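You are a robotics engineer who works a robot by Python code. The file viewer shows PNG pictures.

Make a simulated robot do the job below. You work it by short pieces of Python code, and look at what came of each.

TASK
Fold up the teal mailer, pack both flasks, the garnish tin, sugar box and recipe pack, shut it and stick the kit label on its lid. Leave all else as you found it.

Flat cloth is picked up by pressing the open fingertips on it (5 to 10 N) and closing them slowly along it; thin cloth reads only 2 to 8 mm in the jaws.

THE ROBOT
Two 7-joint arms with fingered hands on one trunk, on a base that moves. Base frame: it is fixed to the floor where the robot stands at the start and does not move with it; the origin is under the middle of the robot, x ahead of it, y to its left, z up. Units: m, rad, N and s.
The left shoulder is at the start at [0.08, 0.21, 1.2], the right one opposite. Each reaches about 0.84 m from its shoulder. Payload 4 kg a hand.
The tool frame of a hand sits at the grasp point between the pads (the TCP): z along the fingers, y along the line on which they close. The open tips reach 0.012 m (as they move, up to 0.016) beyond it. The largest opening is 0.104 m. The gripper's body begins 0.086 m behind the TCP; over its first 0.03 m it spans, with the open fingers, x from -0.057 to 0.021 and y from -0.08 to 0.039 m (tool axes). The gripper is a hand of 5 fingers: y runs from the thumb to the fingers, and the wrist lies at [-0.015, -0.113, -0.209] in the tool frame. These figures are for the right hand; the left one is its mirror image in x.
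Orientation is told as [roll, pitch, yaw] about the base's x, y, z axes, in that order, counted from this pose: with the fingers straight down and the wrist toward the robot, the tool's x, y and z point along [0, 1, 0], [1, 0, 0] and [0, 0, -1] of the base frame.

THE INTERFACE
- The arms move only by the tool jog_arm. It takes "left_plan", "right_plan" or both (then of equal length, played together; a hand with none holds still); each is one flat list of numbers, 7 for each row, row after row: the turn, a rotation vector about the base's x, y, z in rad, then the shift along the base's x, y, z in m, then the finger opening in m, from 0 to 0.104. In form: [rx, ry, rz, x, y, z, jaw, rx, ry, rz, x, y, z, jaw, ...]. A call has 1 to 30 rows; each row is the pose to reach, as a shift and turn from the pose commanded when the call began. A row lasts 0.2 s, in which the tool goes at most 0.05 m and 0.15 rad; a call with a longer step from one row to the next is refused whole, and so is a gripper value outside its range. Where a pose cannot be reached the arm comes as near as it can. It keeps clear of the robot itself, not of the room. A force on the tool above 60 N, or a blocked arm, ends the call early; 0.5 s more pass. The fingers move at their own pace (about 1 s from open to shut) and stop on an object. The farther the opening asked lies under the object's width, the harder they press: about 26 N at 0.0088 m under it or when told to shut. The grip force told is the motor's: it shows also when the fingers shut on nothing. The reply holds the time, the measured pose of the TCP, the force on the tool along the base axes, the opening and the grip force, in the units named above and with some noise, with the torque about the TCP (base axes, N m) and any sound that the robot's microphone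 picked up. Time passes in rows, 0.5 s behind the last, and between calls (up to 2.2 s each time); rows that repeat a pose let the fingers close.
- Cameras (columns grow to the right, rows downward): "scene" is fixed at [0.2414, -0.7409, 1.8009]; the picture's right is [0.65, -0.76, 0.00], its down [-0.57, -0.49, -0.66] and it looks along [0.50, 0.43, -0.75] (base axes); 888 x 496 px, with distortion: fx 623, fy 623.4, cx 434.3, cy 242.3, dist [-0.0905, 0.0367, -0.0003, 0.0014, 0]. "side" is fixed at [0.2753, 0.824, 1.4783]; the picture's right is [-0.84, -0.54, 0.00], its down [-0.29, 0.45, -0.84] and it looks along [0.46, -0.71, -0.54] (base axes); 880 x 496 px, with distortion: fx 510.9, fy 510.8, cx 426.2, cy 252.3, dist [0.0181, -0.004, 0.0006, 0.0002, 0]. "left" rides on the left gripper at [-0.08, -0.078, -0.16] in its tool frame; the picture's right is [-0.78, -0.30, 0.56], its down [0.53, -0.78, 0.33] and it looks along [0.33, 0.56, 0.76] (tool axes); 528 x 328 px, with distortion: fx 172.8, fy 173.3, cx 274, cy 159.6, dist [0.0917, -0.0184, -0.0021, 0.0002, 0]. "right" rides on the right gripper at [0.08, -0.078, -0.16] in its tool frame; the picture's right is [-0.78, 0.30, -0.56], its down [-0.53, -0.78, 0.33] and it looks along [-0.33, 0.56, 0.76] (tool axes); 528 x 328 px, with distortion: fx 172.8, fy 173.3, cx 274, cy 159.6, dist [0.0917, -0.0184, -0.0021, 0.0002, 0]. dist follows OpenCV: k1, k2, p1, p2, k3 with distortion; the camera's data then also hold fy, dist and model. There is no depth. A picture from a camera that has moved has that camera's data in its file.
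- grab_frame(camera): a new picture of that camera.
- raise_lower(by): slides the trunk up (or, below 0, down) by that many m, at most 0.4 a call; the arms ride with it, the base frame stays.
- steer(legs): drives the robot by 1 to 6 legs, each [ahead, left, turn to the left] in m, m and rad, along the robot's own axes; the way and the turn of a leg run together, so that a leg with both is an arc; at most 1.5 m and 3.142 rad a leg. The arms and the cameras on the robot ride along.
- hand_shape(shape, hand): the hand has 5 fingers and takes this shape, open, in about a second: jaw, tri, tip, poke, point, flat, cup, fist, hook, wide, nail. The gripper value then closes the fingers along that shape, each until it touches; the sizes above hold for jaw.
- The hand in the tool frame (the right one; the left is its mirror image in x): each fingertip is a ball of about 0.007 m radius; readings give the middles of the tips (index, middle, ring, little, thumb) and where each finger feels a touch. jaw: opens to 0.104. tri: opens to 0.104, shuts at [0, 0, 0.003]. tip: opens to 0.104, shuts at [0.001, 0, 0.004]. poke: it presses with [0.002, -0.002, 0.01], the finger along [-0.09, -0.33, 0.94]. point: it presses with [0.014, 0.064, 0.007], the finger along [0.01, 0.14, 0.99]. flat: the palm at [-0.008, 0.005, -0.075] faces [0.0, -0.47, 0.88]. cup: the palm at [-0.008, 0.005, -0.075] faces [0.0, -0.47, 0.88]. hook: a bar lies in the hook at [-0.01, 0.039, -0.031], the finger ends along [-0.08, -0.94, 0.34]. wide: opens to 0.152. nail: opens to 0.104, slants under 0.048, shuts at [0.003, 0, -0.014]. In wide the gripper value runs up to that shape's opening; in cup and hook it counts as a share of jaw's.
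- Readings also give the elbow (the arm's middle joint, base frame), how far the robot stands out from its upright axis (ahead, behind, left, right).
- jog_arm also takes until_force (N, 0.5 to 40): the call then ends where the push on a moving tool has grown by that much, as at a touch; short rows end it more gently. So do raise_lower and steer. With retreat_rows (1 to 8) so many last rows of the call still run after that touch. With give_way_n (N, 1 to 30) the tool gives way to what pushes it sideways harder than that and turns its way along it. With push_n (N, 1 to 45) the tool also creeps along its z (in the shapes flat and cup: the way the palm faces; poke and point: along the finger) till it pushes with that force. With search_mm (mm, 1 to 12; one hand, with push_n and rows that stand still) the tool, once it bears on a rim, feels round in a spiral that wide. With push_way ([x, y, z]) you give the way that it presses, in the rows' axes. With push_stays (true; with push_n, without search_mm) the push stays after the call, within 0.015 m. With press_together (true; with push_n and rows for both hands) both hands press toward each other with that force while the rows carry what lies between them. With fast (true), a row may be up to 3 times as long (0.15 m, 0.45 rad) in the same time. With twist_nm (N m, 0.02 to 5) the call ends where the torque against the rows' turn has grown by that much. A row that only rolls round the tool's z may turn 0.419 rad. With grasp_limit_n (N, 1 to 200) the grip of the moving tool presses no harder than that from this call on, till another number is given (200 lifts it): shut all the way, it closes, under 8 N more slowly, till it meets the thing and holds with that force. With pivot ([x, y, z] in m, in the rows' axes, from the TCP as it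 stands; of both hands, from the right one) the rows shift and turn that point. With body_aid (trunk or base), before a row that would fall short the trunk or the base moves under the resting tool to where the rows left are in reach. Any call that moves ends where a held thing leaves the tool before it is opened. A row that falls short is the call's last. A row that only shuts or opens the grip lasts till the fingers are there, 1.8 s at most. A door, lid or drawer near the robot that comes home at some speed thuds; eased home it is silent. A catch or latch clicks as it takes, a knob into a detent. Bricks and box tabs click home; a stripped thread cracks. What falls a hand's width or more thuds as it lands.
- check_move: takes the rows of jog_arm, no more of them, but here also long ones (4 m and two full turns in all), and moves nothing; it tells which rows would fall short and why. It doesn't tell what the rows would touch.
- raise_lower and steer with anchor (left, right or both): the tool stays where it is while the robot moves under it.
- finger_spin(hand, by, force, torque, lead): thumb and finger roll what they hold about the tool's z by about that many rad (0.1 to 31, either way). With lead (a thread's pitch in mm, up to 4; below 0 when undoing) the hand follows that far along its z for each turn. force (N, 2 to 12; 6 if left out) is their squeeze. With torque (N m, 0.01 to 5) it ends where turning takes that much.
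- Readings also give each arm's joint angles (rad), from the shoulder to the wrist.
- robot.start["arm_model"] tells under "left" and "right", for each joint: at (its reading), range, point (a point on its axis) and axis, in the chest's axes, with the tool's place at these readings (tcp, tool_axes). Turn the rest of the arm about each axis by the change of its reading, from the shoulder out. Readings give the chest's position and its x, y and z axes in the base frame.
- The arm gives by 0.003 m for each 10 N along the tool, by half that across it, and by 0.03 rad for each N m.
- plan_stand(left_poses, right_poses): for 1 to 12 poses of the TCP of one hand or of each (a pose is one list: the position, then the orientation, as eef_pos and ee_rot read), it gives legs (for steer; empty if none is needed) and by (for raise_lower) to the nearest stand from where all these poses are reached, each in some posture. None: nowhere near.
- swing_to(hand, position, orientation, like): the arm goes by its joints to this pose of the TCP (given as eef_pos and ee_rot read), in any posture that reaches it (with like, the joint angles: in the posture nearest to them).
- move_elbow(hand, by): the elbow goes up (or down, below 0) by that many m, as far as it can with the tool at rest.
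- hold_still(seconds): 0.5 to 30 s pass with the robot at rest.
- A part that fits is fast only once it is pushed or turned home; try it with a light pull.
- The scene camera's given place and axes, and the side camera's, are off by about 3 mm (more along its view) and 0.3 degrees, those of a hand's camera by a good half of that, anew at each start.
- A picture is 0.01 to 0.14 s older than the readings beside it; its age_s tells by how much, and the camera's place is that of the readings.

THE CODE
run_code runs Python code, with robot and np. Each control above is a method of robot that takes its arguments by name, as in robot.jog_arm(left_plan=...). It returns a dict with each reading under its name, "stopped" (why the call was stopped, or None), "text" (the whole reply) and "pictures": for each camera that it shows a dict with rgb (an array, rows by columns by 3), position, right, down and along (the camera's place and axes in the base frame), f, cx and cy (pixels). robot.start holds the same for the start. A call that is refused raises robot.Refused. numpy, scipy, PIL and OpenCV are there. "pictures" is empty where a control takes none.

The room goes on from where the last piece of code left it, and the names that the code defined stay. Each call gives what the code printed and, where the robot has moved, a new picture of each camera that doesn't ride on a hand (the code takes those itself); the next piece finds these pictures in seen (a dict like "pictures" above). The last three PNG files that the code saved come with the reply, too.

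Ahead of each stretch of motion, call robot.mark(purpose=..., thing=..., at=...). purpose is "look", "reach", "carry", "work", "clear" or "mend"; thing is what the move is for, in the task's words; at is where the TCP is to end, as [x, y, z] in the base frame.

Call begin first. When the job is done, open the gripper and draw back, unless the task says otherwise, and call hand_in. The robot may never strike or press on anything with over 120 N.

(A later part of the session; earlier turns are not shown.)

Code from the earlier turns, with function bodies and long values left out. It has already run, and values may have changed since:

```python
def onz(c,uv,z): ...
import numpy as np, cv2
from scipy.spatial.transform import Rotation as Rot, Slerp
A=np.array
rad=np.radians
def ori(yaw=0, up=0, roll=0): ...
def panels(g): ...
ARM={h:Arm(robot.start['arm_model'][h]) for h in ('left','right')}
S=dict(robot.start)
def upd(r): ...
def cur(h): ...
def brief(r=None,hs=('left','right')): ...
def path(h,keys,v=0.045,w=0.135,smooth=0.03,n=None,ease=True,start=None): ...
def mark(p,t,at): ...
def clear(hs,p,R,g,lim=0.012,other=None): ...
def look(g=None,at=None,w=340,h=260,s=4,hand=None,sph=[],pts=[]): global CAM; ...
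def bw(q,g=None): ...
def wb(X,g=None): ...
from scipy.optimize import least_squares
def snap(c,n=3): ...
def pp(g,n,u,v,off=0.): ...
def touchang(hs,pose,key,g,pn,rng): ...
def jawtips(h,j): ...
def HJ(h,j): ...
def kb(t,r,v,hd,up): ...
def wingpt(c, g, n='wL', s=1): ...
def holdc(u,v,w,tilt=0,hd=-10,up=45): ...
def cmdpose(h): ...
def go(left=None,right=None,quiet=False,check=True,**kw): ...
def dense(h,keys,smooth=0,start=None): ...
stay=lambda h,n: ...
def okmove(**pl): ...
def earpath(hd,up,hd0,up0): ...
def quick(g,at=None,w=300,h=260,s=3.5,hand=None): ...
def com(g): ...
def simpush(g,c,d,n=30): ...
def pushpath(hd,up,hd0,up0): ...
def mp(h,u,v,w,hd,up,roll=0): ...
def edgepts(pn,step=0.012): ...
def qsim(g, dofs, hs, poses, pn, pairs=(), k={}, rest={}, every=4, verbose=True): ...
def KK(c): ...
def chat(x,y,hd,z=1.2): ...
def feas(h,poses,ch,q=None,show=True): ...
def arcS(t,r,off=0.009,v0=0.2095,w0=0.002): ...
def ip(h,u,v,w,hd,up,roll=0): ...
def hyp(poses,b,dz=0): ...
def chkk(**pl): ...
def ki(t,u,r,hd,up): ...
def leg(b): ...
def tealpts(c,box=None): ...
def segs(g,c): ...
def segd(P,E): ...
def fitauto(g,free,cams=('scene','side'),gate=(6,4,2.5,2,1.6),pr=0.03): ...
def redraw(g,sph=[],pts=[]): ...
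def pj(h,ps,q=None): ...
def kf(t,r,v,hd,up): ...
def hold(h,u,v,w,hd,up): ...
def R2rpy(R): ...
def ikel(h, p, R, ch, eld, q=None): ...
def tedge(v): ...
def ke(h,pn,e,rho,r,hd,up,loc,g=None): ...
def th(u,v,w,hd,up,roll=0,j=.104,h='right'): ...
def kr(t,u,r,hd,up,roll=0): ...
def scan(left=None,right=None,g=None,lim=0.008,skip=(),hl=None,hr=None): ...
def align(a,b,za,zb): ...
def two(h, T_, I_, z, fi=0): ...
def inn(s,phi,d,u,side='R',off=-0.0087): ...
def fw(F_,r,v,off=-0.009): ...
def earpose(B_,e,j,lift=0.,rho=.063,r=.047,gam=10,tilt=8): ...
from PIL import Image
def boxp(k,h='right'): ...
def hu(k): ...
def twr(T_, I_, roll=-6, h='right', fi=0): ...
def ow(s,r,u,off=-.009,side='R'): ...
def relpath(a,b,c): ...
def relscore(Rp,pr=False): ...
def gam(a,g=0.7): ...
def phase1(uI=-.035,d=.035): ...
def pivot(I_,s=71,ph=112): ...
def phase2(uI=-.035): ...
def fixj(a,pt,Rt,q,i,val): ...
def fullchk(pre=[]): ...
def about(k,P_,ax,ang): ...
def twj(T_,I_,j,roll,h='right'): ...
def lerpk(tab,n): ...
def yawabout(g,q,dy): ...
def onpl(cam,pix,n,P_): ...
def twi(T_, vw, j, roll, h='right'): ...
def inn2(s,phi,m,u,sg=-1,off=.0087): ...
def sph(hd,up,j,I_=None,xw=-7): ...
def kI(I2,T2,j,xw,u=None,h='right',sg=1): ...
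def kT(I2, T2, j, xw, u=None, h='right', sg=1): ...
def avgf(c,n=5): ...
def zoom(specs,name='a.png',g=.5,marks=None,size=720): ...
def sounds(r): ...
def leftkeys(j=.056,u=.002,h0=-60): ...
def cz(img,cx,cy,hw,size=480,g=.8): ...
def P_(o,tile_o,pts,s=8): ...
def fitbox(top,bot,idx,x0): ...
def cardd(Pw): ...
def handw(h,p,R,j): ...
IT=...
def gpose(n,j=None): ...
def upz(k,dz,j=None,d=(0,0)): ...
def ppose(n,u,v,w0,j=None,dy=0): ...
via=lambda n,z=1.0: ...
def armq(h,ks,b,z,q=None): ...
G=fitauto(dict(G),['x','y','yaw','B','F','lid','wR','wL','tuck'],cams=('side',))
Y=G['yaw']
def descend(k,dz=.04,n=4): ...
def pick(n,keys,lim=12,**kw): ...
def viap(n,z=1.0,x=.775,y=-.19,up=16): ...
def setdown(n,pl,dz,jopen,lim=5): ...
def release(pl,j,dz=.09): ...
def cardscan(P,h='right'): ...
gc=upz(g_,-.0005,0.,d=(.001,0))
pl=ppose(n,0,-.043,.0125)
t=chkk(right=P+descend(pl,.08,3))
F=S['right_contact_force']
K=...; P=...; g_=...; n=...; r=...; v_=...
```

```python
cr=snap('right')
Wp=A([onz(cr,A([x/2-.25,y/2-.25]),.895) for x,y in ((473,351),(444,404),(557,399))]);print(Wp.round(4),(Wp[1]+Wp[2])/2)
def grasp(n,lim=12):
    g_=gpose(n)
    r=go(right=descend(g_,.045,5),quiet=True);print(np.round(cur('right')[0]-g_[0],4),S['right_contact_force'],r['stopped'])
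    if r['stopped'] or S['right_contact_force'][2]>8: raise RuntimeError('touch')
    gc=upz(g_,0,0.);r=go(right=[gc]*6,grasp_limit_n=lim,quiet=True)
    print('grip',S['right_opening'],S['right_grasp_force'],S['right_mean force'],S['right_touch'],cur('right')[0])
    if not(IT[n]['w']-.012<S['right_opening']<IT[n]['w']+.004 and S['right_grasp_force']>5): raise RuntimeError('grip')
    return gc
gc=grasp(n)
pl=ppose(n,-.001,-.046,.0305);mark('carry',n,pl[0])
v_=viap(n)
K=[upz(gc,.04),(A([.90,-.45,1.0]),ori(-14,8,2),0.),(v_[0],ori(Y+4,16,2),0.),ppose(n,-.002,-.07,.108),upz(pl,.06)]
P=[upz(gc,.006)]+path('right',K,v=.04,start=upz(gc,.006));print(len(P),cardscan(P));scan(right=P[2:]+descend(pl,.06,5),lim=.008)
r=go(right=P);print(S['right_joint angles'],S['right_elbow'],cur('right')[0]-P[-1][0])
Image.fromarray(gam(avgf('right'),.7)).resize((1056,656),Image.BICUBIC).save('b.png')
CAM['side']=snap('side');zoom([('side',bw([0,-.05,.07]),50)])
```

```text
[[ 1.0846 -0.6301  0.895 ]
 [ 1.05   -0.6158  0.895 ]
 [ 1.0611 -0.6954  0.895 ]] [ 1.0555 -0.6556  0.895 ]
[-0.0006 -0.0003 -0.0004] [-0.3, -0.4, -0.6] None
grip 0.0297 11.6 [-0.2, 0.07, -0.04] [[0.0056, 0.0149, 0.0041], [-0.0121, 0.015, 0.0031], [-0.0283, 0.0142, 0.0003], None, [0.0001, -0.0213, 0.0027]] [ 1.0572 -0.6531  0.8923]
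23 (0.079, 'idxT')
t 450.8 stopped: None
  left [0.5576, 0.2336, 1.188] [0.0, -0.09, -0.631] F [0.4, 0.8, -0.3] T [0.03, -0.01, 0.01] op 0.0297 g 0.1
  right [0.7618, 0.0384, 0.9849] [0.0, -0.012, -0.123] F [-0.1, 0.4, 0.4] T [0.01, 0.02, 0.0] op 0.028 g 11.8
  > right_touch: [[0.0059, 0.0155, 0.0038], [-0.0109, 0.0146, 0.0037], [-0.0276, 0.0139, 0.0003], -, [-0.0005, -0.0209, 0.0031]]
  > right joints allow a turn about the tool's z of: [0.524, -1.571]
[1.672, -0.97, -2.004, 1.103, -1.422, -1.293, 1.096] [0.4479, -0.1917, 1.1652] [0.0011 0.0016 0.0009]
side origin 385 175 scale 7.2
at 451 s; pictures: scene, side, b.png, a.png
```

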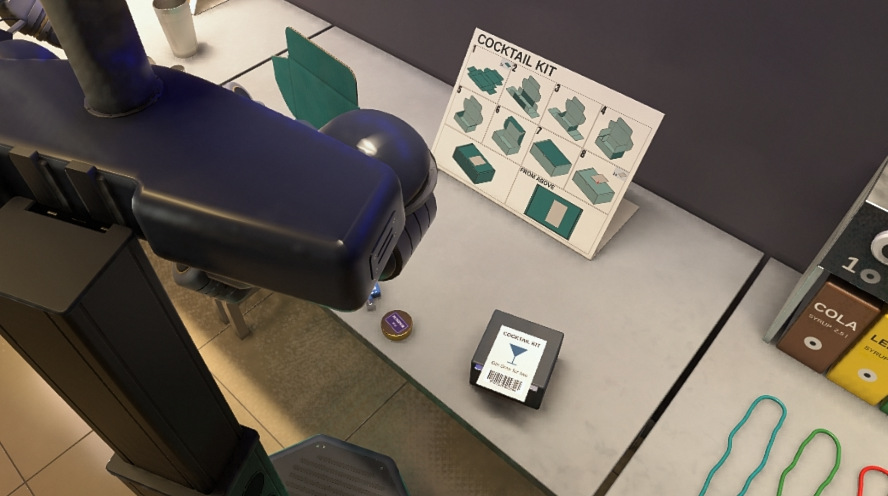

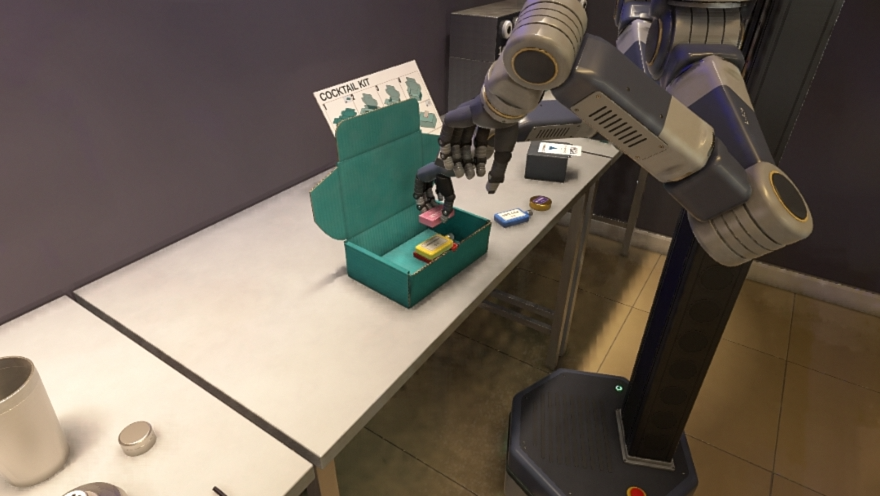

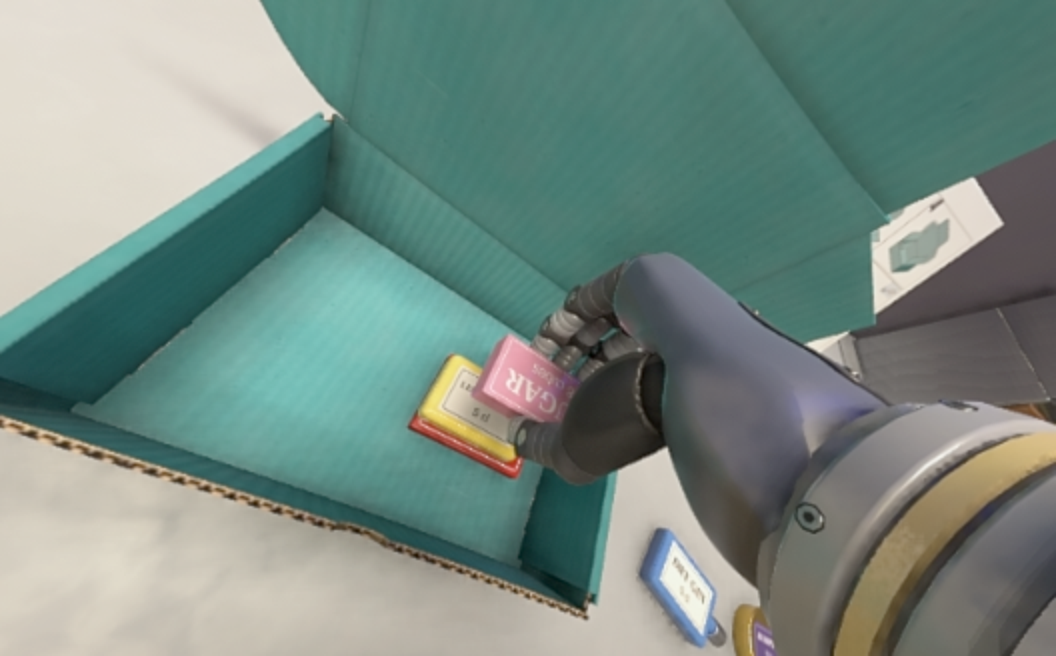

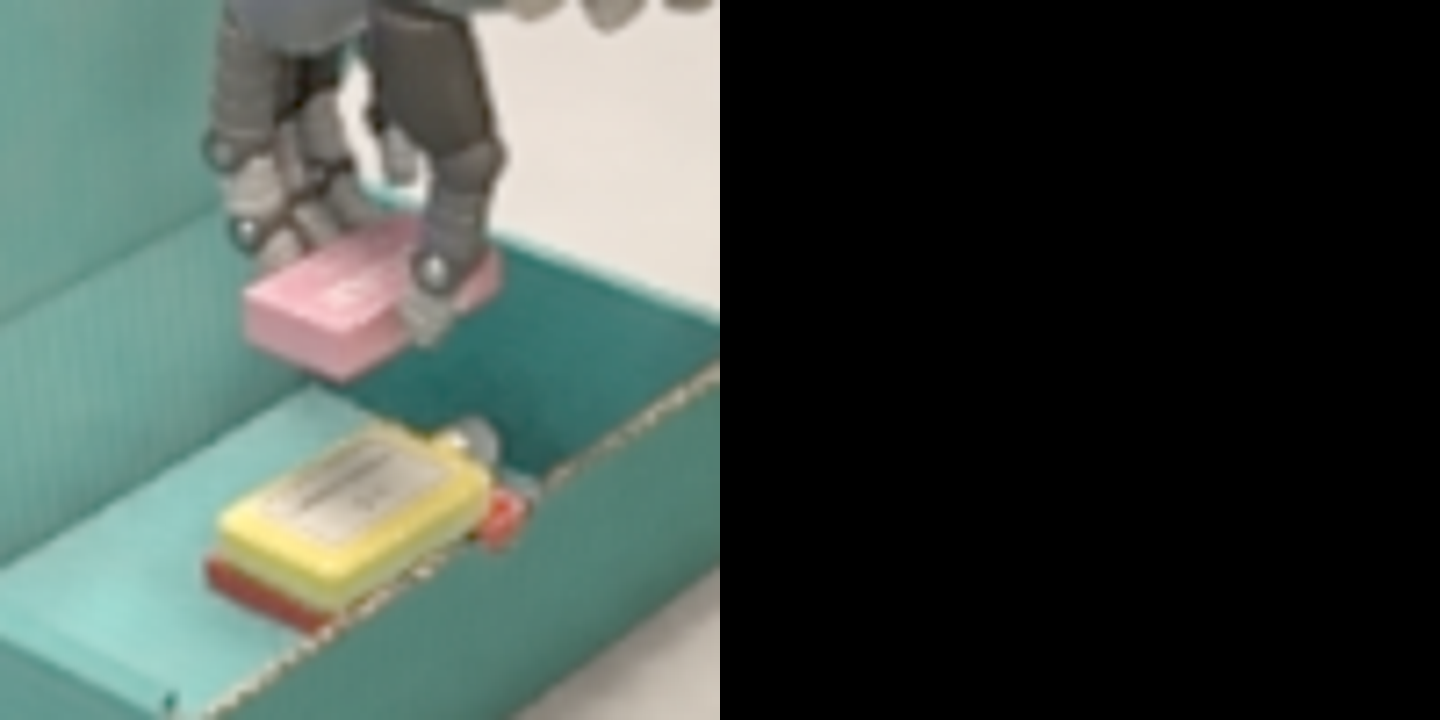

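```python
pl=ppose(n,-.001,-.044,.029)
r=setdown(n,pl,.061,.055)
def wgp(g,h,beta=45,s=.105,d=.046,j=0.,back=0.,skew=0.,off=0.):
    sg=1 if h=='left' else -1;nm='wL' if h=='left' else 'wR';M=panels(g)[nm][0][:3,:3];b=rad(beta)
    z=A([-np.cos(b),-sg*np.sin(b),0]);y=A([0,0,1.]);x=np.cross(y,z);R=np.c_[x,y,z]
    R=Rot.from_rotvec(A([sg*rad(skew),0,0])).as_matrix()@R
    R=M@R
    return (pp(g,nm,.1585+s,sg*(.1165+d),off)-R[:,2]*(back+.003),R,j)
G0=dict(G,tuck=3,wL=0,wR=0)
def st_(gam_,al,B=None,tuck=3):
    B=B if B is not None else np.interp(al,[45,80,92],[88,86,G['B']])
    return dict(G0,wL=gam_,wR=gam_,B=B,lid=180-al-B,tuck=tuck)
for g_,al in ((0,92),(50,90),(96,85),(96,65),(96,45)):
    g=st_(g_,al)
    for h in ('left','right'):
        k=wgp(g,h);W_,nm=handw(h,*k);print(g_,al,h,wb(k[0]).round(3),'wrist',(k[0]+k[1]@A([0,-.113,-.209])).round(3),clear(HJ(h,.003),k[0],k[1],g,.012))
for beta,s,d,al in ((45,.105,.046,45),(45,.095,.05,47),(40,.10,.05,45),(35,.10,.05,44),(50,.10,.048,48)):
    for tk in (35,45,55,65):
        g=st_(96,al,tuck=tk);k=wgp(g,'left',beta,s,d);print(beta,s,d,al,tk,[t for t in clear(HJ('left',.003),k[0],k[1],g,.012).split() if not t.startswith('wL')])
```

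```text
down [-0.0018 -0.0001  0.003 ] [-0.1, -0.6, 6.3] 0.028 None
0 92 left [0.093 0.165 0.185] wrist [1.015 0.363 1.21 ] wL-idxT:0
0 92 right [ 0.093 -0.165  0.185] wrist [ 0.937 -0.257  1.21 ] wR-idxT:0
50 90 left [0.052 0.147 0.185] wrist [0.819 0.404 1.214] wL-idxT:0
50 90 right [ 0.052 -0.147  0.185] wrist [ 0.737 -0.248  1.214] wR-idxT:0
96 85 left [0.03  0.111 0.18 ] wrist [0.653 0.304 1.195] wL-midT:0
96 85 right [ 0.03  -0.111  0.18 ] wrist [ 0.601 -0.11   1.195] wR-idxT:-0
96 65 left [-0.004  0.111  0.155] wrist [0.585 0.312 1.103] wL-midT:-0
96 65 right [-0.004 -0.111  0.155] wrist [ 0.532 -0.101  1.103] wR-midT:0
96 45 left [-0.026  0.111  0.12 ] wrist [0.552 0.316 0.993] wL-midT:-0
96 45 right [-0.026 -0.111  0.12 ] wrist [ 0.5   -0.097  0.993] wR-midT:-0
45 0.105 0.046 45 35 []
45 0.105 0.046 45 45 ['tuck-litP:11']
45 0.105 0.046 45 55 ['tuck-litP:-1']
45 0.105 0.046 45 65 ['tuck-litP:-11']
45 0.095 0.05 47 35 []
45 0.095 0.05 47 45 []
45 0.095 0.05 47 55 ['tuck-litP:9']
45 0.095 0.05 47 65 ['tuck-litP:-3']
40 0.1 0.05 45 35 []
40 0.1 0.05 45 45 ['tuck-litP:11']
40 0.1 0.05 45 55 ['tuck-litP:-1']
40 0.1 0.05 45 65 ['tuck-litP:-9']
35 0.1 0.05 44 35 []
35 0.1 0.05 44 45 ['tuck-palm:4']
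35 0.1 0.05 44 55 ['tuck-palm:-8']
35 0.1 0.05 44 65 ['tuck-palm:-10']
50 0.1 0.048 48 35 ['table-cam:10']
50 0.1 0.048 48 45 ['table-cam:10']
50 0.1 0.048 48 55 ['tuck-litP:11', 'table-cam:10']
50 0.1 0.048 48 65 ['tuck-litP:-1', 'table-cam:10']
at 452 s; pictures: scene, side
```

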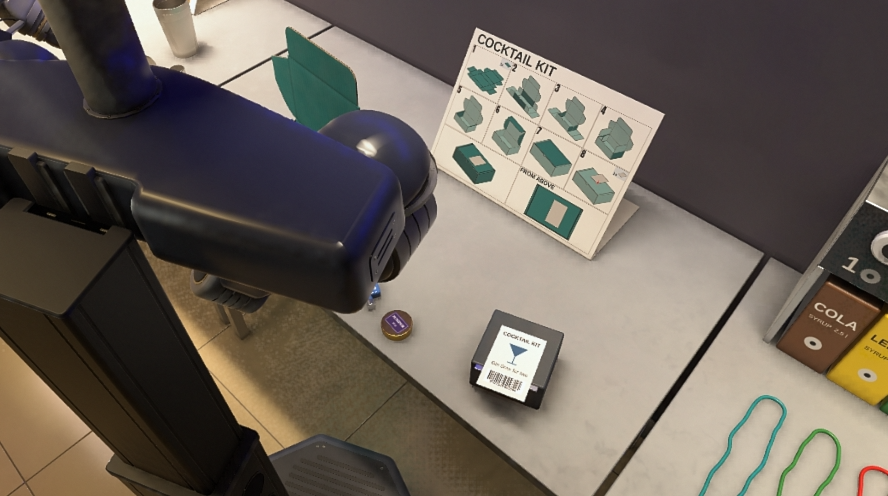

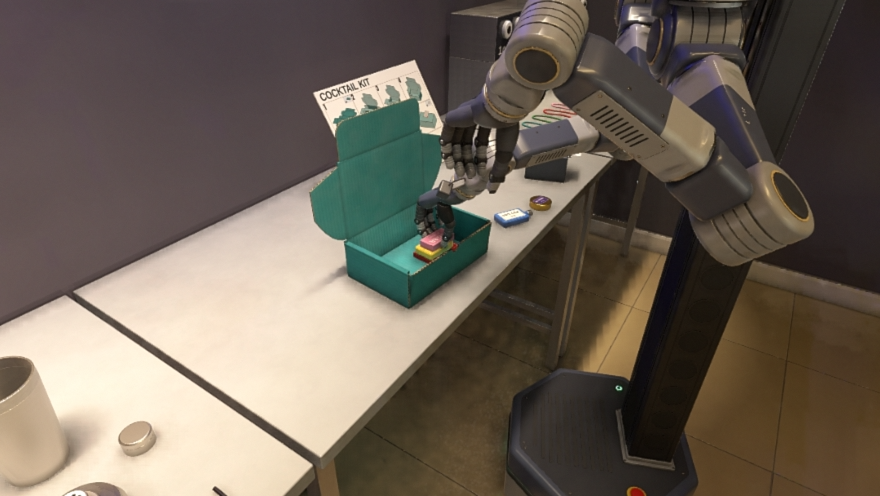

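```python
def ikc(h,k,ch,q,wq=.02):
    a=ARM[h];c,Rc=ch;pt=Rc.T@(k[0]-c);Rt=Rc.T@k[1];lo,hi=a.lim[:,0]+.03,a.lim[:,1]-.03;q0=np.clip(q,lo+.001,hi-.001)
    def res(x):
        t,Rr=a.fk(x)[:2];return np.r_[t-pt,.3*Rot.from_matrix(Rr@Rt.T).as_rotvec(),wq*.1*(x-q0)]
    so=least_squares(res,q0,bounds=(lo,hi),max_nfev=30);return so.x,np.linalg.norm(so.fun[:6]),Rc@a.fk(so.x)[2][3]+c
def w2keys(h,beta=45,s=.097,d=.049):
    ks=[wgp(st_(g_,np.interp(g_,[0,96],[92,85])),h,beta,s,d) for g_ in np.linspace(0,96,9)]
    ks+=[wgp(st_(96,al),h,beta,s,d) for al in (77,69,61,53,45)]
    ks+=[wgp(st_(96,45),h,beta,s,d,back=b) for b in (.04,.08)]
    return ks
def standY(D,dv=0): return (G['x']-D*np.cos(rad(Y))-dv*np.sin(rad(Y)),G['y']-D*np.sin(rad(Y))+dv*np.cos(rad(Y)),Y)
for D,z in ((.46,1.34),(.46,1.22),(.50,1.28),(.42,1.40)):
    b=standY(D);ch=chat(b[0],b[1],b[2],z);ks=w2keys('right');q,e,el=ikel('right',ks[0][0],ks[0][1],ch,[0,-1,-.5]);print('D',D,z)
    for i,k in enumerate(ks):
        q,e,el=ikc('right',k,ch,q)
        if i%2==0 or i==13: print('  ',i,np.round(q,2).tolist(),round(e,4),el.round(2))
```

```text
D 0.46 1.34
   0 [0.02, 1.55, 2.54, 0.47, -2.04, -1.98, 2.61] 0.0389 [ 0.66 -0.11  1.35]
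   2 [0.0, 1.68, 2.53, 0.85, -1.87, -1.83, 2.66] 0.0 [ 0.66 -0.11  1.39]
   4 [-0.1, 1.85, 2.54, 1.39, -1.62, -1.57, 2.58] 0.0 [ 0.64 -0.07  1.44]
   6 [-0.27, 1.92, 2.54, 1.78, -1.17, -1.42, 2.51] 0.0 [ 0.63 -0.03  1.46]
   8 [-0.58, 1.88, 2.54, 2.01, -0.53, -1.34, 2.58] 0.0 [0.61 0.05 1.45]
   10 [-0.81, 1.47, 2.54, 2.02, 0.04, -1.74, 2.53] 0.0 [0.59 0.12 1.33]
   12 [-1.41, 0.9, 2.54, 1.84, 0.95, -1.59, 2.8] 0.0002 [0.42 0.16 1.17]
   13 [-1.54, 0.74, 2.54, 1.67, 1.19, -1.51, 2.71] 0.0143 [0.38 0.13 1.13]
   14 [-1.46, 0.76, 2.54, 1.71, 1.1, -1.63, 2.73] 0.0509 [0.4  0.13 1.13]
D 0.46 1.22
   0 [0.49, 1.61, -1.69, 0.67, 2.53, -1.98, -2.97] 0.046 [ 0.59 -0.27  1.23]
   2 [0.72, 1.6, -1.65, 0.95, 2.6, -1.69, -2.73] 0.0 [ 0.55 -0.32  1.23]
   4 [1.02, 1.63, -1.66, 1.47, 2.59, -1.12, -2.42] 0.0 [ 0.47 -0.36  1.24]
   6 [1.14, 1.8, -1.79, 1.88, 2.54, -0.47, -2.07] 0.0 [ 0.43 -0.36  1.29]
   8 [0.9, 2.13, -2.1, 2.14, 2.83, 0.3, -1.89] 0.0086 [ 0.47 -0.3   1.39]
   10 [0.88, 1.88, -2.28, 2.29, 2.58, 0.79, -2.11] 0.0 [ 0.5  -0.33  1.33]
   12 [0.9, 1.52, -2.54, 2.21, 2.11, 1.12, -2.28] 0.0 [ 0.51 -0.34  1.22]
   13 [1.15, 1.23, -2.54, 2.1, 1.77, 0.96, -2.4] 0.0001 [ 0.43 -0.36  1.14]
   14 [1.59, 1.01, -2.54, 2.18, 1.57, 0.54, -2.5] 0.0203 [ 0.31 -0.34  1.07]
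D 0.5 1.28
   0 [0.01, 1.66, 2.54, 0.48, -2.02, -1.98, 2.68] 0.0685 [ 0.62 -0.1   1.32]
   2 [0.05, 1.71, 2.54, 0.63, -1.84, -1.94, 2.87] 0.0 [ 0.61 -0.12  1.34]
   4 [-0.09, 1.95, 2.52, 1.26, -1.67, -1.63, 2.77] 0.0 [ 0.59 -0.07  1.41]
   6 [-0.24, 2.1, 2.54, 1.69, -1.33, -1.34, 2.72] 0.0 [ 0.57 -0.03  1.45]
   8 [-0.52, 2.13, 2.53, 1.96, -0.76, -1.13, 2.69] 0.0 [0.54 0.03 1.45]
   10 [-0.62, 1.82, 2.54, 2.06, -0.29, -1.57, 2.4] 0.0 [0.57 0.07 1.37]
   12 [-0.84, 1.38, 2.54, 1.95, 0.3, -1.87, 2.45] 0.0 [0.54 0.13 1.24]
   13 [-0.97, 1.17, 2.54, 1.83, 0.61, -1.89, 2.49] 0.0 [0.5  0.14 1.18]
   14 [-1.57, 0.86, 2.54, 1.91, 1.14, -1.54, 2.82] 0.0035 [0.34 0.16 1.1 ]
D 0.42 1.4
   0 [0.05, 1.41, 2.54, 0.39, -2.05, -1.98, 2.57] 0.0119 [ 0.7  -0.13  1.37]
   2 [-0.02, 1.6, 2.54, 0.98, -1.85, -1.74, 2.5] 0.0 [ 0.7  -0.1   1.43]
   4 [-0.12, 1.7, 2.54, 1.45, -1.52, -1.56, 2.4] 0.0 [ 0.7  -0.08  1.46]
   6 [-0.31, 1.69, 2.54, 1.8, -1.0, -1.53, 2.36] 0.0 [ 0.69 -0.02  1.45]
   8 [-0.73, 1.56, 2.54, 2.0, -0.25, -1.53, 2.62] 0.0 [0.64 0.09 1.41]
   10 [-1.33, 1.0, 2.54, 1.92, 0.64, -1.6, 2.92] 0.0001 [0.48 0.16 1.25]
   12 [-1.47, 0.72, 2.54, 1.64, 1.03, -1.54, 2.78] 0.0433 [0.44 0.12 1.19]
   13 [-1.42, 0.6, 2.54, 1.38, 1.19, -1.61, 2.55] 0.0525 [0.44 0.09 1.16]
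   14 [-1.21, 0.59, 2.54, 1.36, 1.02, -1.84, 2.53] 0.0867 [0.47 0.08 1.16]
at 452 s; pictures: none, as the robot has not moved
```

```python
def w2keys(h,beta=45,s=.097,d=.049,g0=25):
    ks=[wgp(st_(g_,np.interp(g_,[0,96],[92,85])),h,beta,s,d) for g_ in np.linspace(g0,96,7)]
    ks+=[wgp(st_(96,al),h,beta,s,d) for al in (77,69,61,53,45)]
    ks+=[wgp(st_(96,45),h,beta,s,d,back=b) for b in (.04,.08)]
    return ks
for D,z,g0 in ((.46,1.34,25),(.50,1.34,25),(.46,1.34,15),(.48,1.28,25),(.46,1.42,15)):
    b=standY(D);ch=chat(b[0],b[1],b[2],z);ks=w2keys('right',g0=g0);q=A([.7,1.4,-1.4,1.,-.6,1.7,.4]);print('D',D,z,g0)
    for it in range(2): q,e,el=ikc('right',ks[0],ch,q)
    for i,k in enumerate(ks):
        q,e,el=ikc('right',k,ch,q)
        if i%2==0 or i>=11: print('  ',i,np.round(q,2).tolist(),round(e,4),el.round(2))
```

```text
D 0.46 1.34 25
   0 [0.7, 1.31, -1.59, 0.87, -0.81, 1.63, 0.29] 0.0 [ 0.54 -0.31  1.27]
   2 [1.02, 1.25, -1.66, 1.4, -0.9, 1.12, 0.66] 0.0 [ 0.46 -0.35  1.25]
   4 [1.16, 1.32, -1.88, 1.78, -1.14, 0.5, 1.14] 0.0 [ 0.42 -0.37  1.27]
   6 [1.28, 0.76, -1.76, 2.01, -2.45, 0.73, 2.12] 0.0 [ 0.38 -0.29  1.13]
   8 [1.72, 0.66, -2.25, 2.02, -2.79, 0.31, 2.02] 0.0 [ 0.29 -0.26  1.11]
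   10 [1.74, 0.74, -2.54, 1.84, -2.06, -0.33, 1.09] 0.0005 [ 0.29 -0.28  1.13]
   11 [1.6, 0.74, -2.54, 1.67, -2.21, -0.59, 1.22] 0.0143 [ 0.32 -0.29  1.13]
   12 [1.68, 0.76, -2.54, 1.71, -2.41, -0.51, 1.39] 0.0509 [ 0.3  -0.29  1.13]
   13 [1.83, 0.79, -2.54, 1.76, -2.83, -0.46, 1.79] 0.0853 [ 0.27 -0.28  1.14]
D 0.5 1.34 25
   0 [0.52, 1.34, -1.57, 0.57, -0.79, 1.72, 0.2] 0.0 [ 0.54 -0.27  1.27]
   2 [0.89, 1.27, -1.62, 1.21, -0.86, 1.16, 0.61] 0.0 [ 0.45 -0.33  1.25]
   4 [1.06, 1.31, -1.82, 1.63, -1.05, 0.54, 1.07] 0.0 [ 0.41 -0.35  1.27]
   6 [1.11, 0.87, -1.67, 1.88, -2.38, 0.66, 2.18] 0.0 [ 0.38 -0.3   1.15]
   8 [1.48, 0.66, -2.04, 1.91, -2.73, 0.32, 2.04] 0.0 [ 0.3  -0.27  1.11]
   10 [1.81, 0.57, -2.38, 1.75, -2.83, -0.15, 1.79] 0.0 [ 0.25 -0.23  1.1 ]
   11 [1.84, 0.54, -2.46, 1.61, -2.81, -0.41, 1.66] 0.0 [ 0.25 -0.23  1.09]
   12 [1.58, 0.74, -2.54, 1.67, -2.18, -0.59, 1.19] 0.0143 [ 0.28 -0.29  1.13]
   13 [1.65, 0.76, -2.54, 1.71, -2.34, -0.52, 1.33] 0.051 [ 0.27 -0.29  1.13]
D 0.46 1.34 15
   0 [0.51, 1.34, -1.59, 0.57, -0.82, 1.85, 0.1] 0.0 [ 0.58 -0.27  1.27]
   2 [0.95, 1.26, -1.63, 1.27, -0.87, 1.26, 0.56] 0.0 [ 0.48 -0.34  1.25]
   4 [1.16, 1.28, -1.83, 1.73, -1.1, 0.61, 1.05] 0.0 [ 0.42 -0.36  1.26]
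   6 [1.28, 0.74, -1.75, 2.01, -2.45, 0.74, 2.1] 0.0 [ 0.38 -0.29  1.12]
   8 [1.72, 0.66, -2.25, 2.02, -2.78, 0.31, 2.01] 0.0 [ 0.29 -0.26  1.11]
   10 [1.74, 0.74, -2.54, 1.84, -2.06, -0.33, 1.09] 0.0005 [ 0.29 -0.28  1.13]
   11 [1.6, 0.74, -2.54, 1.67, -2.21, -0.59, 1.22] 0.0143 [ 0.32 -0.29  1.13]
   12 [1.68, 0.76, -2.54, 1.71, -2.41, -0.51, 1.39] 0.0509 [ 0.3  -0.29  1.13]
   13 [1.83, 0.79, -2.54, 1.76, -2.83, -0.46, 1.79] 0.0853 [ 0.27 -0.28  1.14]
D 0.48 1.28 25
   0 [0.65, 1.42, -1.53, 0.81, -0.76, 1.71, 0.36] 0.0 [ 0.54 -0.3   1.24]
   2 [0.97, 1.37, -1.57, 1.37, -0.83, 1.18, 0.75] 0.0 [ 0.46 -0.35  1.22]
   4 [1.11, 1.46, -1.76, 1.78, -1.04, 0.56, 1.23] 0.0 [ 0.42 -0.37  1.25]
   6 [1.1, 1.08, -1.63, 2.03, -2.34, 0.73, 2.4] 0.0 [ 0.41 -0.33  1.14]
   8 [1.44, 0.79, -1.98, 2.12, -2.82, 0.47, 2.28] 0.0 [ 0.32 -0.3   1.08]
   10 [1.84, 0.65, -2.35, 1.98, -2.83, 0.01, 1.85] 0.0085 [ 0.26 -0.25  1.05]
   11 [1.84, 0.68, -2.5, 1.87, -2.41, -0.31, 1.32] 0.0001 [ 0.25 -0.26  1.06]
   12 [1.59, 0.87, -2.54, 1.94, -1.9, -0.52, 0.94] 0.0213 [ 0.29 -0.31  1.1 ]
   13 [1.68, 0.91, -2.54, 2.01, -1.98, -0.41, 1.03] 0.0559 [ 0.27 -0.32  1.11]
D 0.46 1.42 15
   0 [0.38, 1.22, -1.63, 0.3, -0.85, 1.83, -0.1] 0.0 [ 0.6  -0.23  1.32]
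   2 [0.9, 1.13, -1.69, 1.12, -0.9, 1.23, 0.4] 0.0 [ 0.48 -0.32  1.29]
   4 [1.16, 1.1, -1.92, 1.58, -1.11, 0.58, 0.84] 0.0 [ 0.42 -0.34  1.29]
   6 [1.48, 0.54, -1.93, 1.83, -2.42, 0.6, 1.79] 0.0 [ 0.34 -0.24  1.17]
   8 [1.79, 0.59, -2.39, 1.77, -2.57, 0.08, 1.7] 0.0 [ 0.29 -0.24  1.18]
   10 [1.59, 0.66, -2.54, 1.52, -2.26, -0.54, 1.34] 0.0075 [ 0.32 -0.27  1.19]
   11 [1.6, 0.56, -2.54, 1.31, -2.5, -0.76, 1.46] 0.0139 [ 0.32 -0.25  1.18]
   12 [1.68, 0.54, -2.54, 1.27, -2.72, -0.79, 1.62] 0.0504 [ 0.31 -0.24  1.17]
   13 [1.7, 0.53, -2.54, 1.19, -2.83, -0.88, 1.71] 0.0854 [ 0.31 -0.24  1.17]
at 452 s; pictures: none, as the robot has not moved
```

```python
BC=standY(.56);print(BC)
IT['gin flask'].update(z=.8935,up=1);IT['garnish tin'].update(z=.8935,up=1)
gb=gpose('gin flask');hv=hyp([upz(gb,.10)],BC)[0];print(hv[0],R2rpy(hv[1]))
pl=(cur('right')[0]+[0,0,0.0005],pl[1],0.)
r0,st,top=release(pl,.056,.06)
v_=viap(n);K=[top,(ppose('sugar box',-.002,-.07,.108)[:2]+(.058,)),(v_[0],ori(Y+4,16,2),.064),hv]
P=r0+path('right',K,start=st,v=.042);print(len(P),cardscan(P));scan(right=P,lim=.003)
mark('clear','sugar box',hv[0]);r=go(right=P);print(S['right_joint angles'],S['right_elbow'])
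mark('reach','gin flask',gb[0])
r=upd(robot.steer(legs=[leg(BC)]));brief(r);print(S['robot x, y, heading'],S['chest position'],S['right_joint angles'],S['right_elbow'])
```

```text
(np.float64(0.21147703615371582), np.float64(0.14924128020694793), -7.171196576203502)
[ 0.9565 -0.3219  0.9935] [0.0, -0.01745329251994332, -0.03489107655574665]
16 (0.055, 'midT')
t 455.7 stopped: None
  left [0.5571, 0.2341, 1.1885] [0.0, -0.089, -0.629] F [0.6, -0.3, 0.1] T [-0.03, -0.03, 0.0] op 0.0297 g 0.2
  right [0.9576, -0.3236, 0.9923] [-0.007, -0.018, -0.039] F [0.0, 0.3, 0.0] T [0.01, 0.0, 0.01] op 0.0687 g 0.1
  > right joints allow a turn about the tool's z of: [1.047, -3.665]
[0.944, 0.454, -1.068, 1.777, 0.024, -1.438, 0.618] [0.6248, -0.5017, 1.0636]
t 459.1 stopped: None
  left [0.61, 0.4947, 1.1892] [-0.001, -0.09, -1.139] F [0.0, -0.4, -0.2] T [-0.03, 0.02, 0.0] op 0.0297 g 0.1
  right [0.6883, -0.1864, 0.993] [-0.008, -0.018, -0.547] F [0.4, 0.3, -1.1] T [0.02, -0.01, 0.01] op 0.0687 g 0.1
[0.2141, 0.1535, -0.128] [0.2194, 0.1553, 1.3402] [0.942, 0.456, -1.066, 1.777, 0.028, -1.44, 0.618] [0.3118, -0.1799, 1.067]
at 459 s; pictures: scene, side
```

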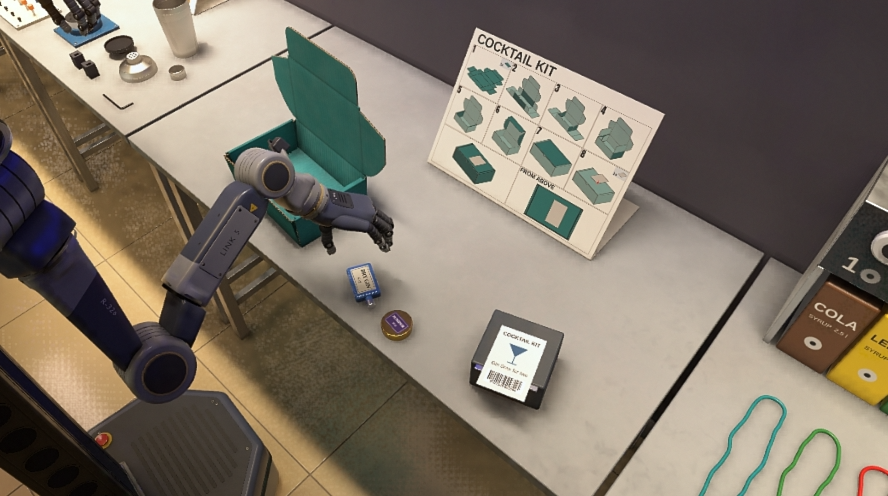

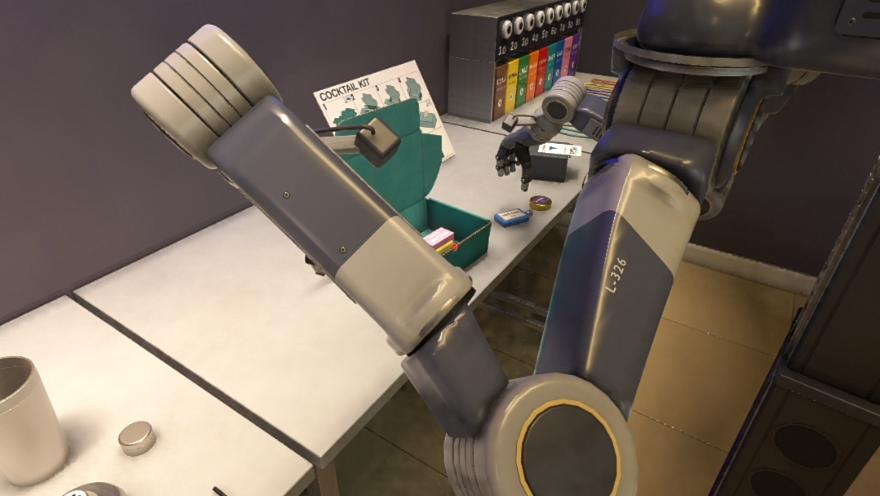

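```python
n='gin flask';g_=gpose(n)
def grasp2(n,pre,lim=12):
    g_=gpose(n)
    r=go(right=pre+descend(g_,.045,5),quiet=True);print(np.round(cur('right')[0]-g_[0],4),S['right_contact_force'],r['stopped'])
    if r['stopped'] or S['right_contact_force'][2]>8: raise RuntimeError('touch')
    gc=upz(g_,0,0.);r=go(right=[gc]*6,grasp_limit_n=lim,quiet=True)
    print('grip',S['right_opening'],S['right_grasp_force'],S['right_mean force'],S['right_touch'],cur('right')[0])
    if not(IT[n]['w']-.012<S['right_opening']<IT[n]['w']+.004 and S['right_grasp_force']>5): raise RuntimeError('grip')
    return gc
gc=grasp2(n,[upz(g_,.085),upz(g_,.065)])
IT[n]['z']=cur('right')[0][2]
pl=ppose(n,.003,.062,.0035);mark('carry',n,pl[0])
K=[upz(gc,.075),(A([.725,-.08,1.0]),ori(-18,5,0),0.),ppose(n,0,.02,.112),upz(pl,.085)]
P=[upz(gc,.006)]+path('right',K,v=.04,start=upz(gc,.006));print(len(P));scan(right=P[2:]+descend(pl,.085,5),lim=.008)
r=go(right=P);print(S['right_joint angles'],S['right_elbow'],cur('right')[0]-P[-1][0])
Image.fromarray(gam(avgf('right'),.7)).resize((1056,656),Image.BICUBIC).save('b.png')
```

```text
[ 0.0001  0.0005 -0.0002] [0.1, 0.1, 1.0] None
grip 0.0422 11.9 [0.21, -0.21, 0.18] [[0.0064, 0.0224, 0.0048], [-0.0106, 0.0226, 0.0044], [-0.0276, 0.0224, 0.0005], None, [0.0, -0.0261, 0.003]] [ 0.6887 -0.1901  0.8939]
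13
(15, 'right', 'bot-idxT:4 table-idxT:7')
t 465.5 stopped: None
  left [0.6099, 0.4944, 1.1895] [0.002, -0.089, -1.138] F [-0.1, -1.1, -0.6] T [0.01, -0.02, -0.01] op 0.0297 g 0.0
  right [0.7786, 0.1448, 0.9823] [0.003, -0.017, -0.12] F [-0.4, -0.3, -0.2] T [-0.01, 0.01, 0.01] op 0.0409 g 12.1
  > right_touch: [[0.0057, 0.0221, 0.0036], [-0.0108, 0.0215, 0.0041], [-0.0281, 0.0219, 0.0005], -, [-0.0003, -0.0268, 0.0029]]
  > right joints allow a turn about the tool's z of: [1.396, -2.094]
[-0.063, 0.834, -1.021, 1.244, 0.129, -1.365, 1.031] [0.4843, -0.0942, 1.1321] [ 0.0004  0.0013 -0.0001]
at 465 s; pictures: scene, side, b.png
```

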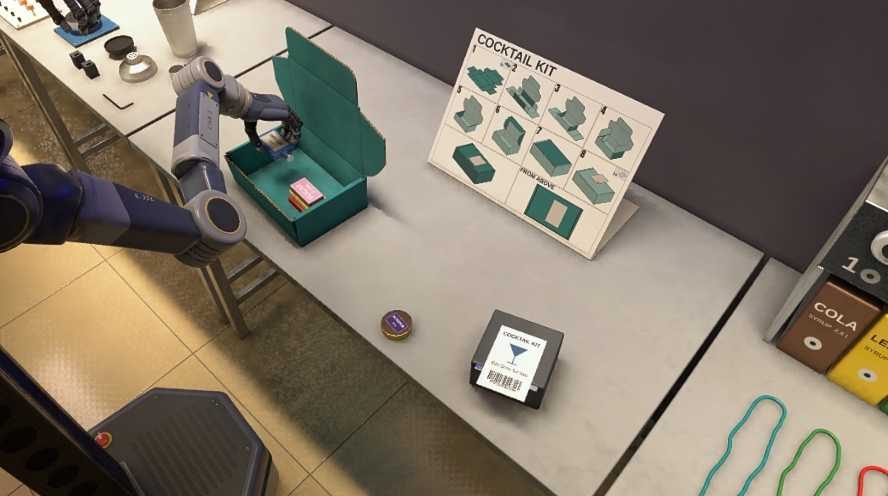

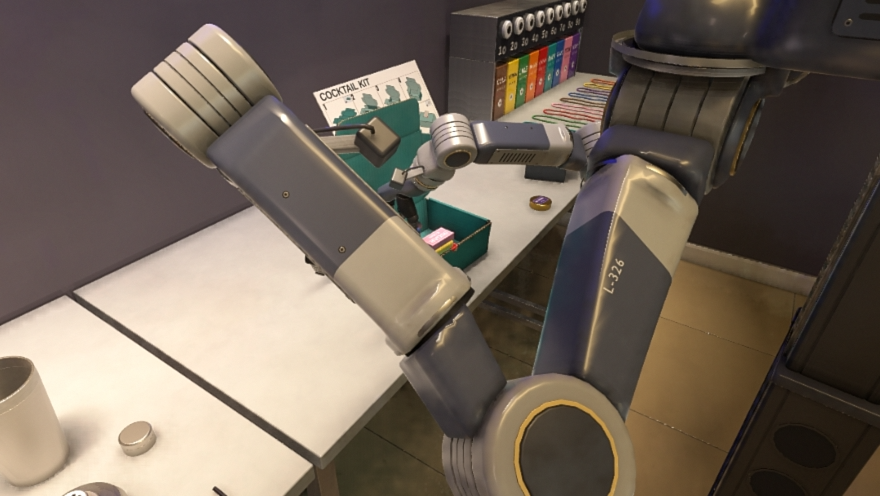

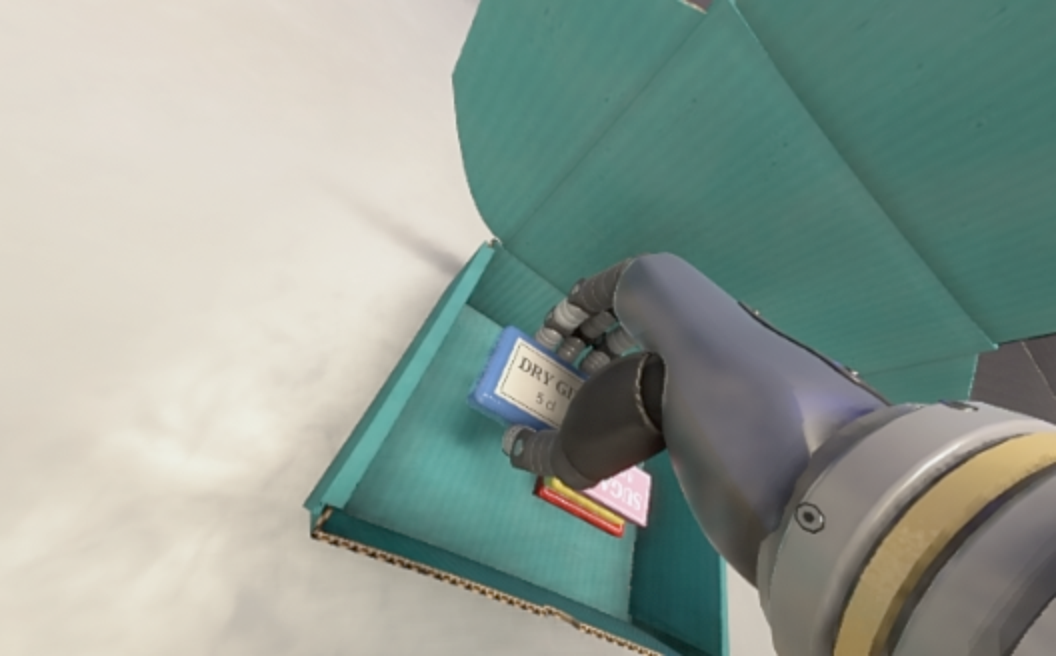

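```python
r=setdown(n,pl,.085,.066)
assert not r['stopped'] and S['right_contact_force'][2]<9
r0,st,top=release(pl,.066,.085)
n='garnish tin';IT[n].update(yaw=-20,off=.002);g_=gpose(n)
K=[top,ppose('gin flask',0,.02,.112,.068),(A([.72,-.10,1.0]),ori(-14,5,0),.075),upz(g_,.065,d=(.015,.05)),upz(g_,.045)]
P=r0+path('right',K,start=st,v=.04);scan(right=P[3:],lim=.006)
mark('reach',n,g_[0])
r=go(right=P);assert not r['stopped']
gc=grasp2(n,[])
IT[n]['z']=cur('right')[0][2]
pl=ppose(n,.003,.061,.0225);mark('carry',n,pl[0])
K=[upz(gc,.06,d=(.003,.01)),(A([.72,-.10,1.0]),ori(-14,5,0),0.),ppose(n,0,.02,.112),upz(pl,.065)]
P=[upz(gc,.006)]+path('right',K,v=.04,start=upz(gc,.006));print(len(P));scan(right=P[2:]+descend(pl,.065,5),lim=.008)
r=go(right=P);print(S['right_joint angles'],S['right_elbow'],cur('right')[0]-P[-1][0])
Image.fromarray(gam(avgf('right'),.7)).resize((1056,656),Image.BICUBIC).save('b.png')
```

```text
down [-0.0021  0.0009  0.0015] [-0.7, 1.1, 0.9] 0.0398 None
t 471.2 stopped: None
  left [0.6103, 0.4943, 1.1888] [0.0, -0.088, -1.138] F [-0.6, -0.4, -0.3] T [0.01, -0.01, -0.03] op 0.0297 g 0.0
  right [0.658, -0.3035, 0.938] [0.0, -0.024, -0.347] F [-0.2, -0.8, 0.7] T [0.02, -0.01, 0.0] op 0.0794 g 0.1
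  > right joints allow a turn about the tool's z of: [3.142, -2.793]
[0.0013 0.0009 0.    ] [0.7, 0.2, 0.2] None
grip 0.0498 0.0 [0.14, 0.13, 0.0] [[0.0046, 0.0233, 0.0038], None, None, None, [0.0003, -0.0286, 0.0022]] [ 0.6563 -0.3007  0.8937]
Traceback (most recent call last):
  File "code183", line 9, in <module>
    gc=grasp2(n,[])
  File "code182", line 8, in grasp2
    if not(IT[n]['w']-.012<S['right_opening']<IT[n]['w']+.004 and S['right_grasp_force']>5): raise RuntimeError('grip')
                                                                                             ^^^^^^^^^^^^^^^^^^^^^^^^^^
RuntimeError: grip
at 474 s; pictures: scene, side
```

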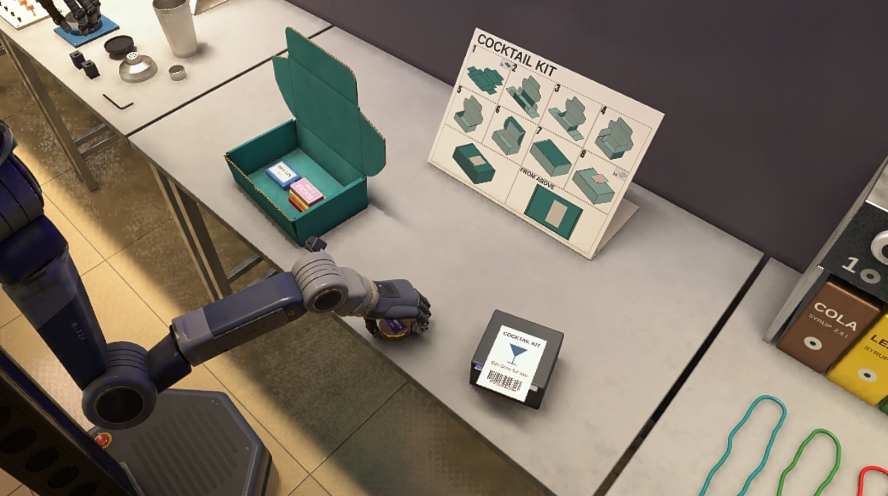

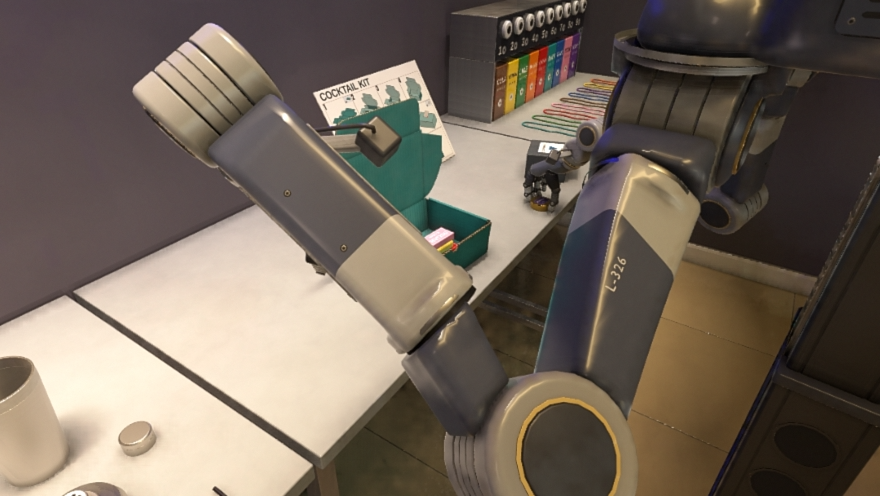

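```python
gc=upz(g_,0,0.)
r=go(right=[gc]*3,grasp_limit_n=12,quiet=True)
print('grip',S['right_opening'],S['right_grasp_force'],S['right_touch'],S['right_fingertips'])
assert S['right_grasp_force']>5 and S['right_opening']>.035
IT[n]['z']=cur('right')[0][2]
pl=ppose(n,.003,.061,.0225);mark('carry',n,pl[0])
K=[upz(gc,.06,d=(.003,.01)),(A([.72,-.10,1.0]),ori(-14,5,0),0.),ppose(n,0,.02,.112),upz(pl,.065)]
P=[upz(gc,.006)]+path('right',K,v=.04,start=upz(gc,.006));print(len(P));scan(right=P[2:]+descend(pl,.065,5),lim=.008)
r=go(right=P);print(S['right_joint angles'],S['right_elbow'],cur('right')[0]-P[-1][0])
Image.fromarray(gam(avgf('right'),.7)).resize((1056,656),Image.BICUBIC).save('b.png')
```

```text
grip 0.0437 12.1 [[0.0035, 0.0224, 0.004], [-0.0102, 0.0241, 0.0028], None, None, [-0.0006, -0.0289, 0.0031]] [[0.0066, 0.0281, 0.0044], [-0.011, 0.0295, 0.0034], [-0.0273, 0.0206, 0.0007], [-0.0426, 0.0241, -0.0115], [-0.0005, -0.0342, 0.0026]]
15
t 478.9 stopped: None
  left [0.6102, 0.4945, 1.1888] [0.0, -0.088, -1.138] F [-0.6, 0.6, -0.9] T [-0.01, 0.0, -0.01] op 0.0297 g 0.0
  right [0.7782, 0.1421, 0.9802] [0.002, -0.015, -0.124] F [0.1, -0.2, -0.3] T [0.02, -0.01, -0.02] op 0.0435 g 11.6
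  > right_touch: [[0.0036, 0.0231, 0.0039], [-0.0097, 0.0237, 0.0029], -, -, [-0.0003, -0.0291, 0.0018]]
  > right joints allow a turn about the tool's z of: [1.396, -2.094]
[-0.054, 0.826, -1.025, 1.244, 0.126, -1.36, 1.031] [0.4808, -0.0972, 1.1269] [0.0003 0.0006 0.0001]
at 479 s; pictures: scene, side, b.png
```

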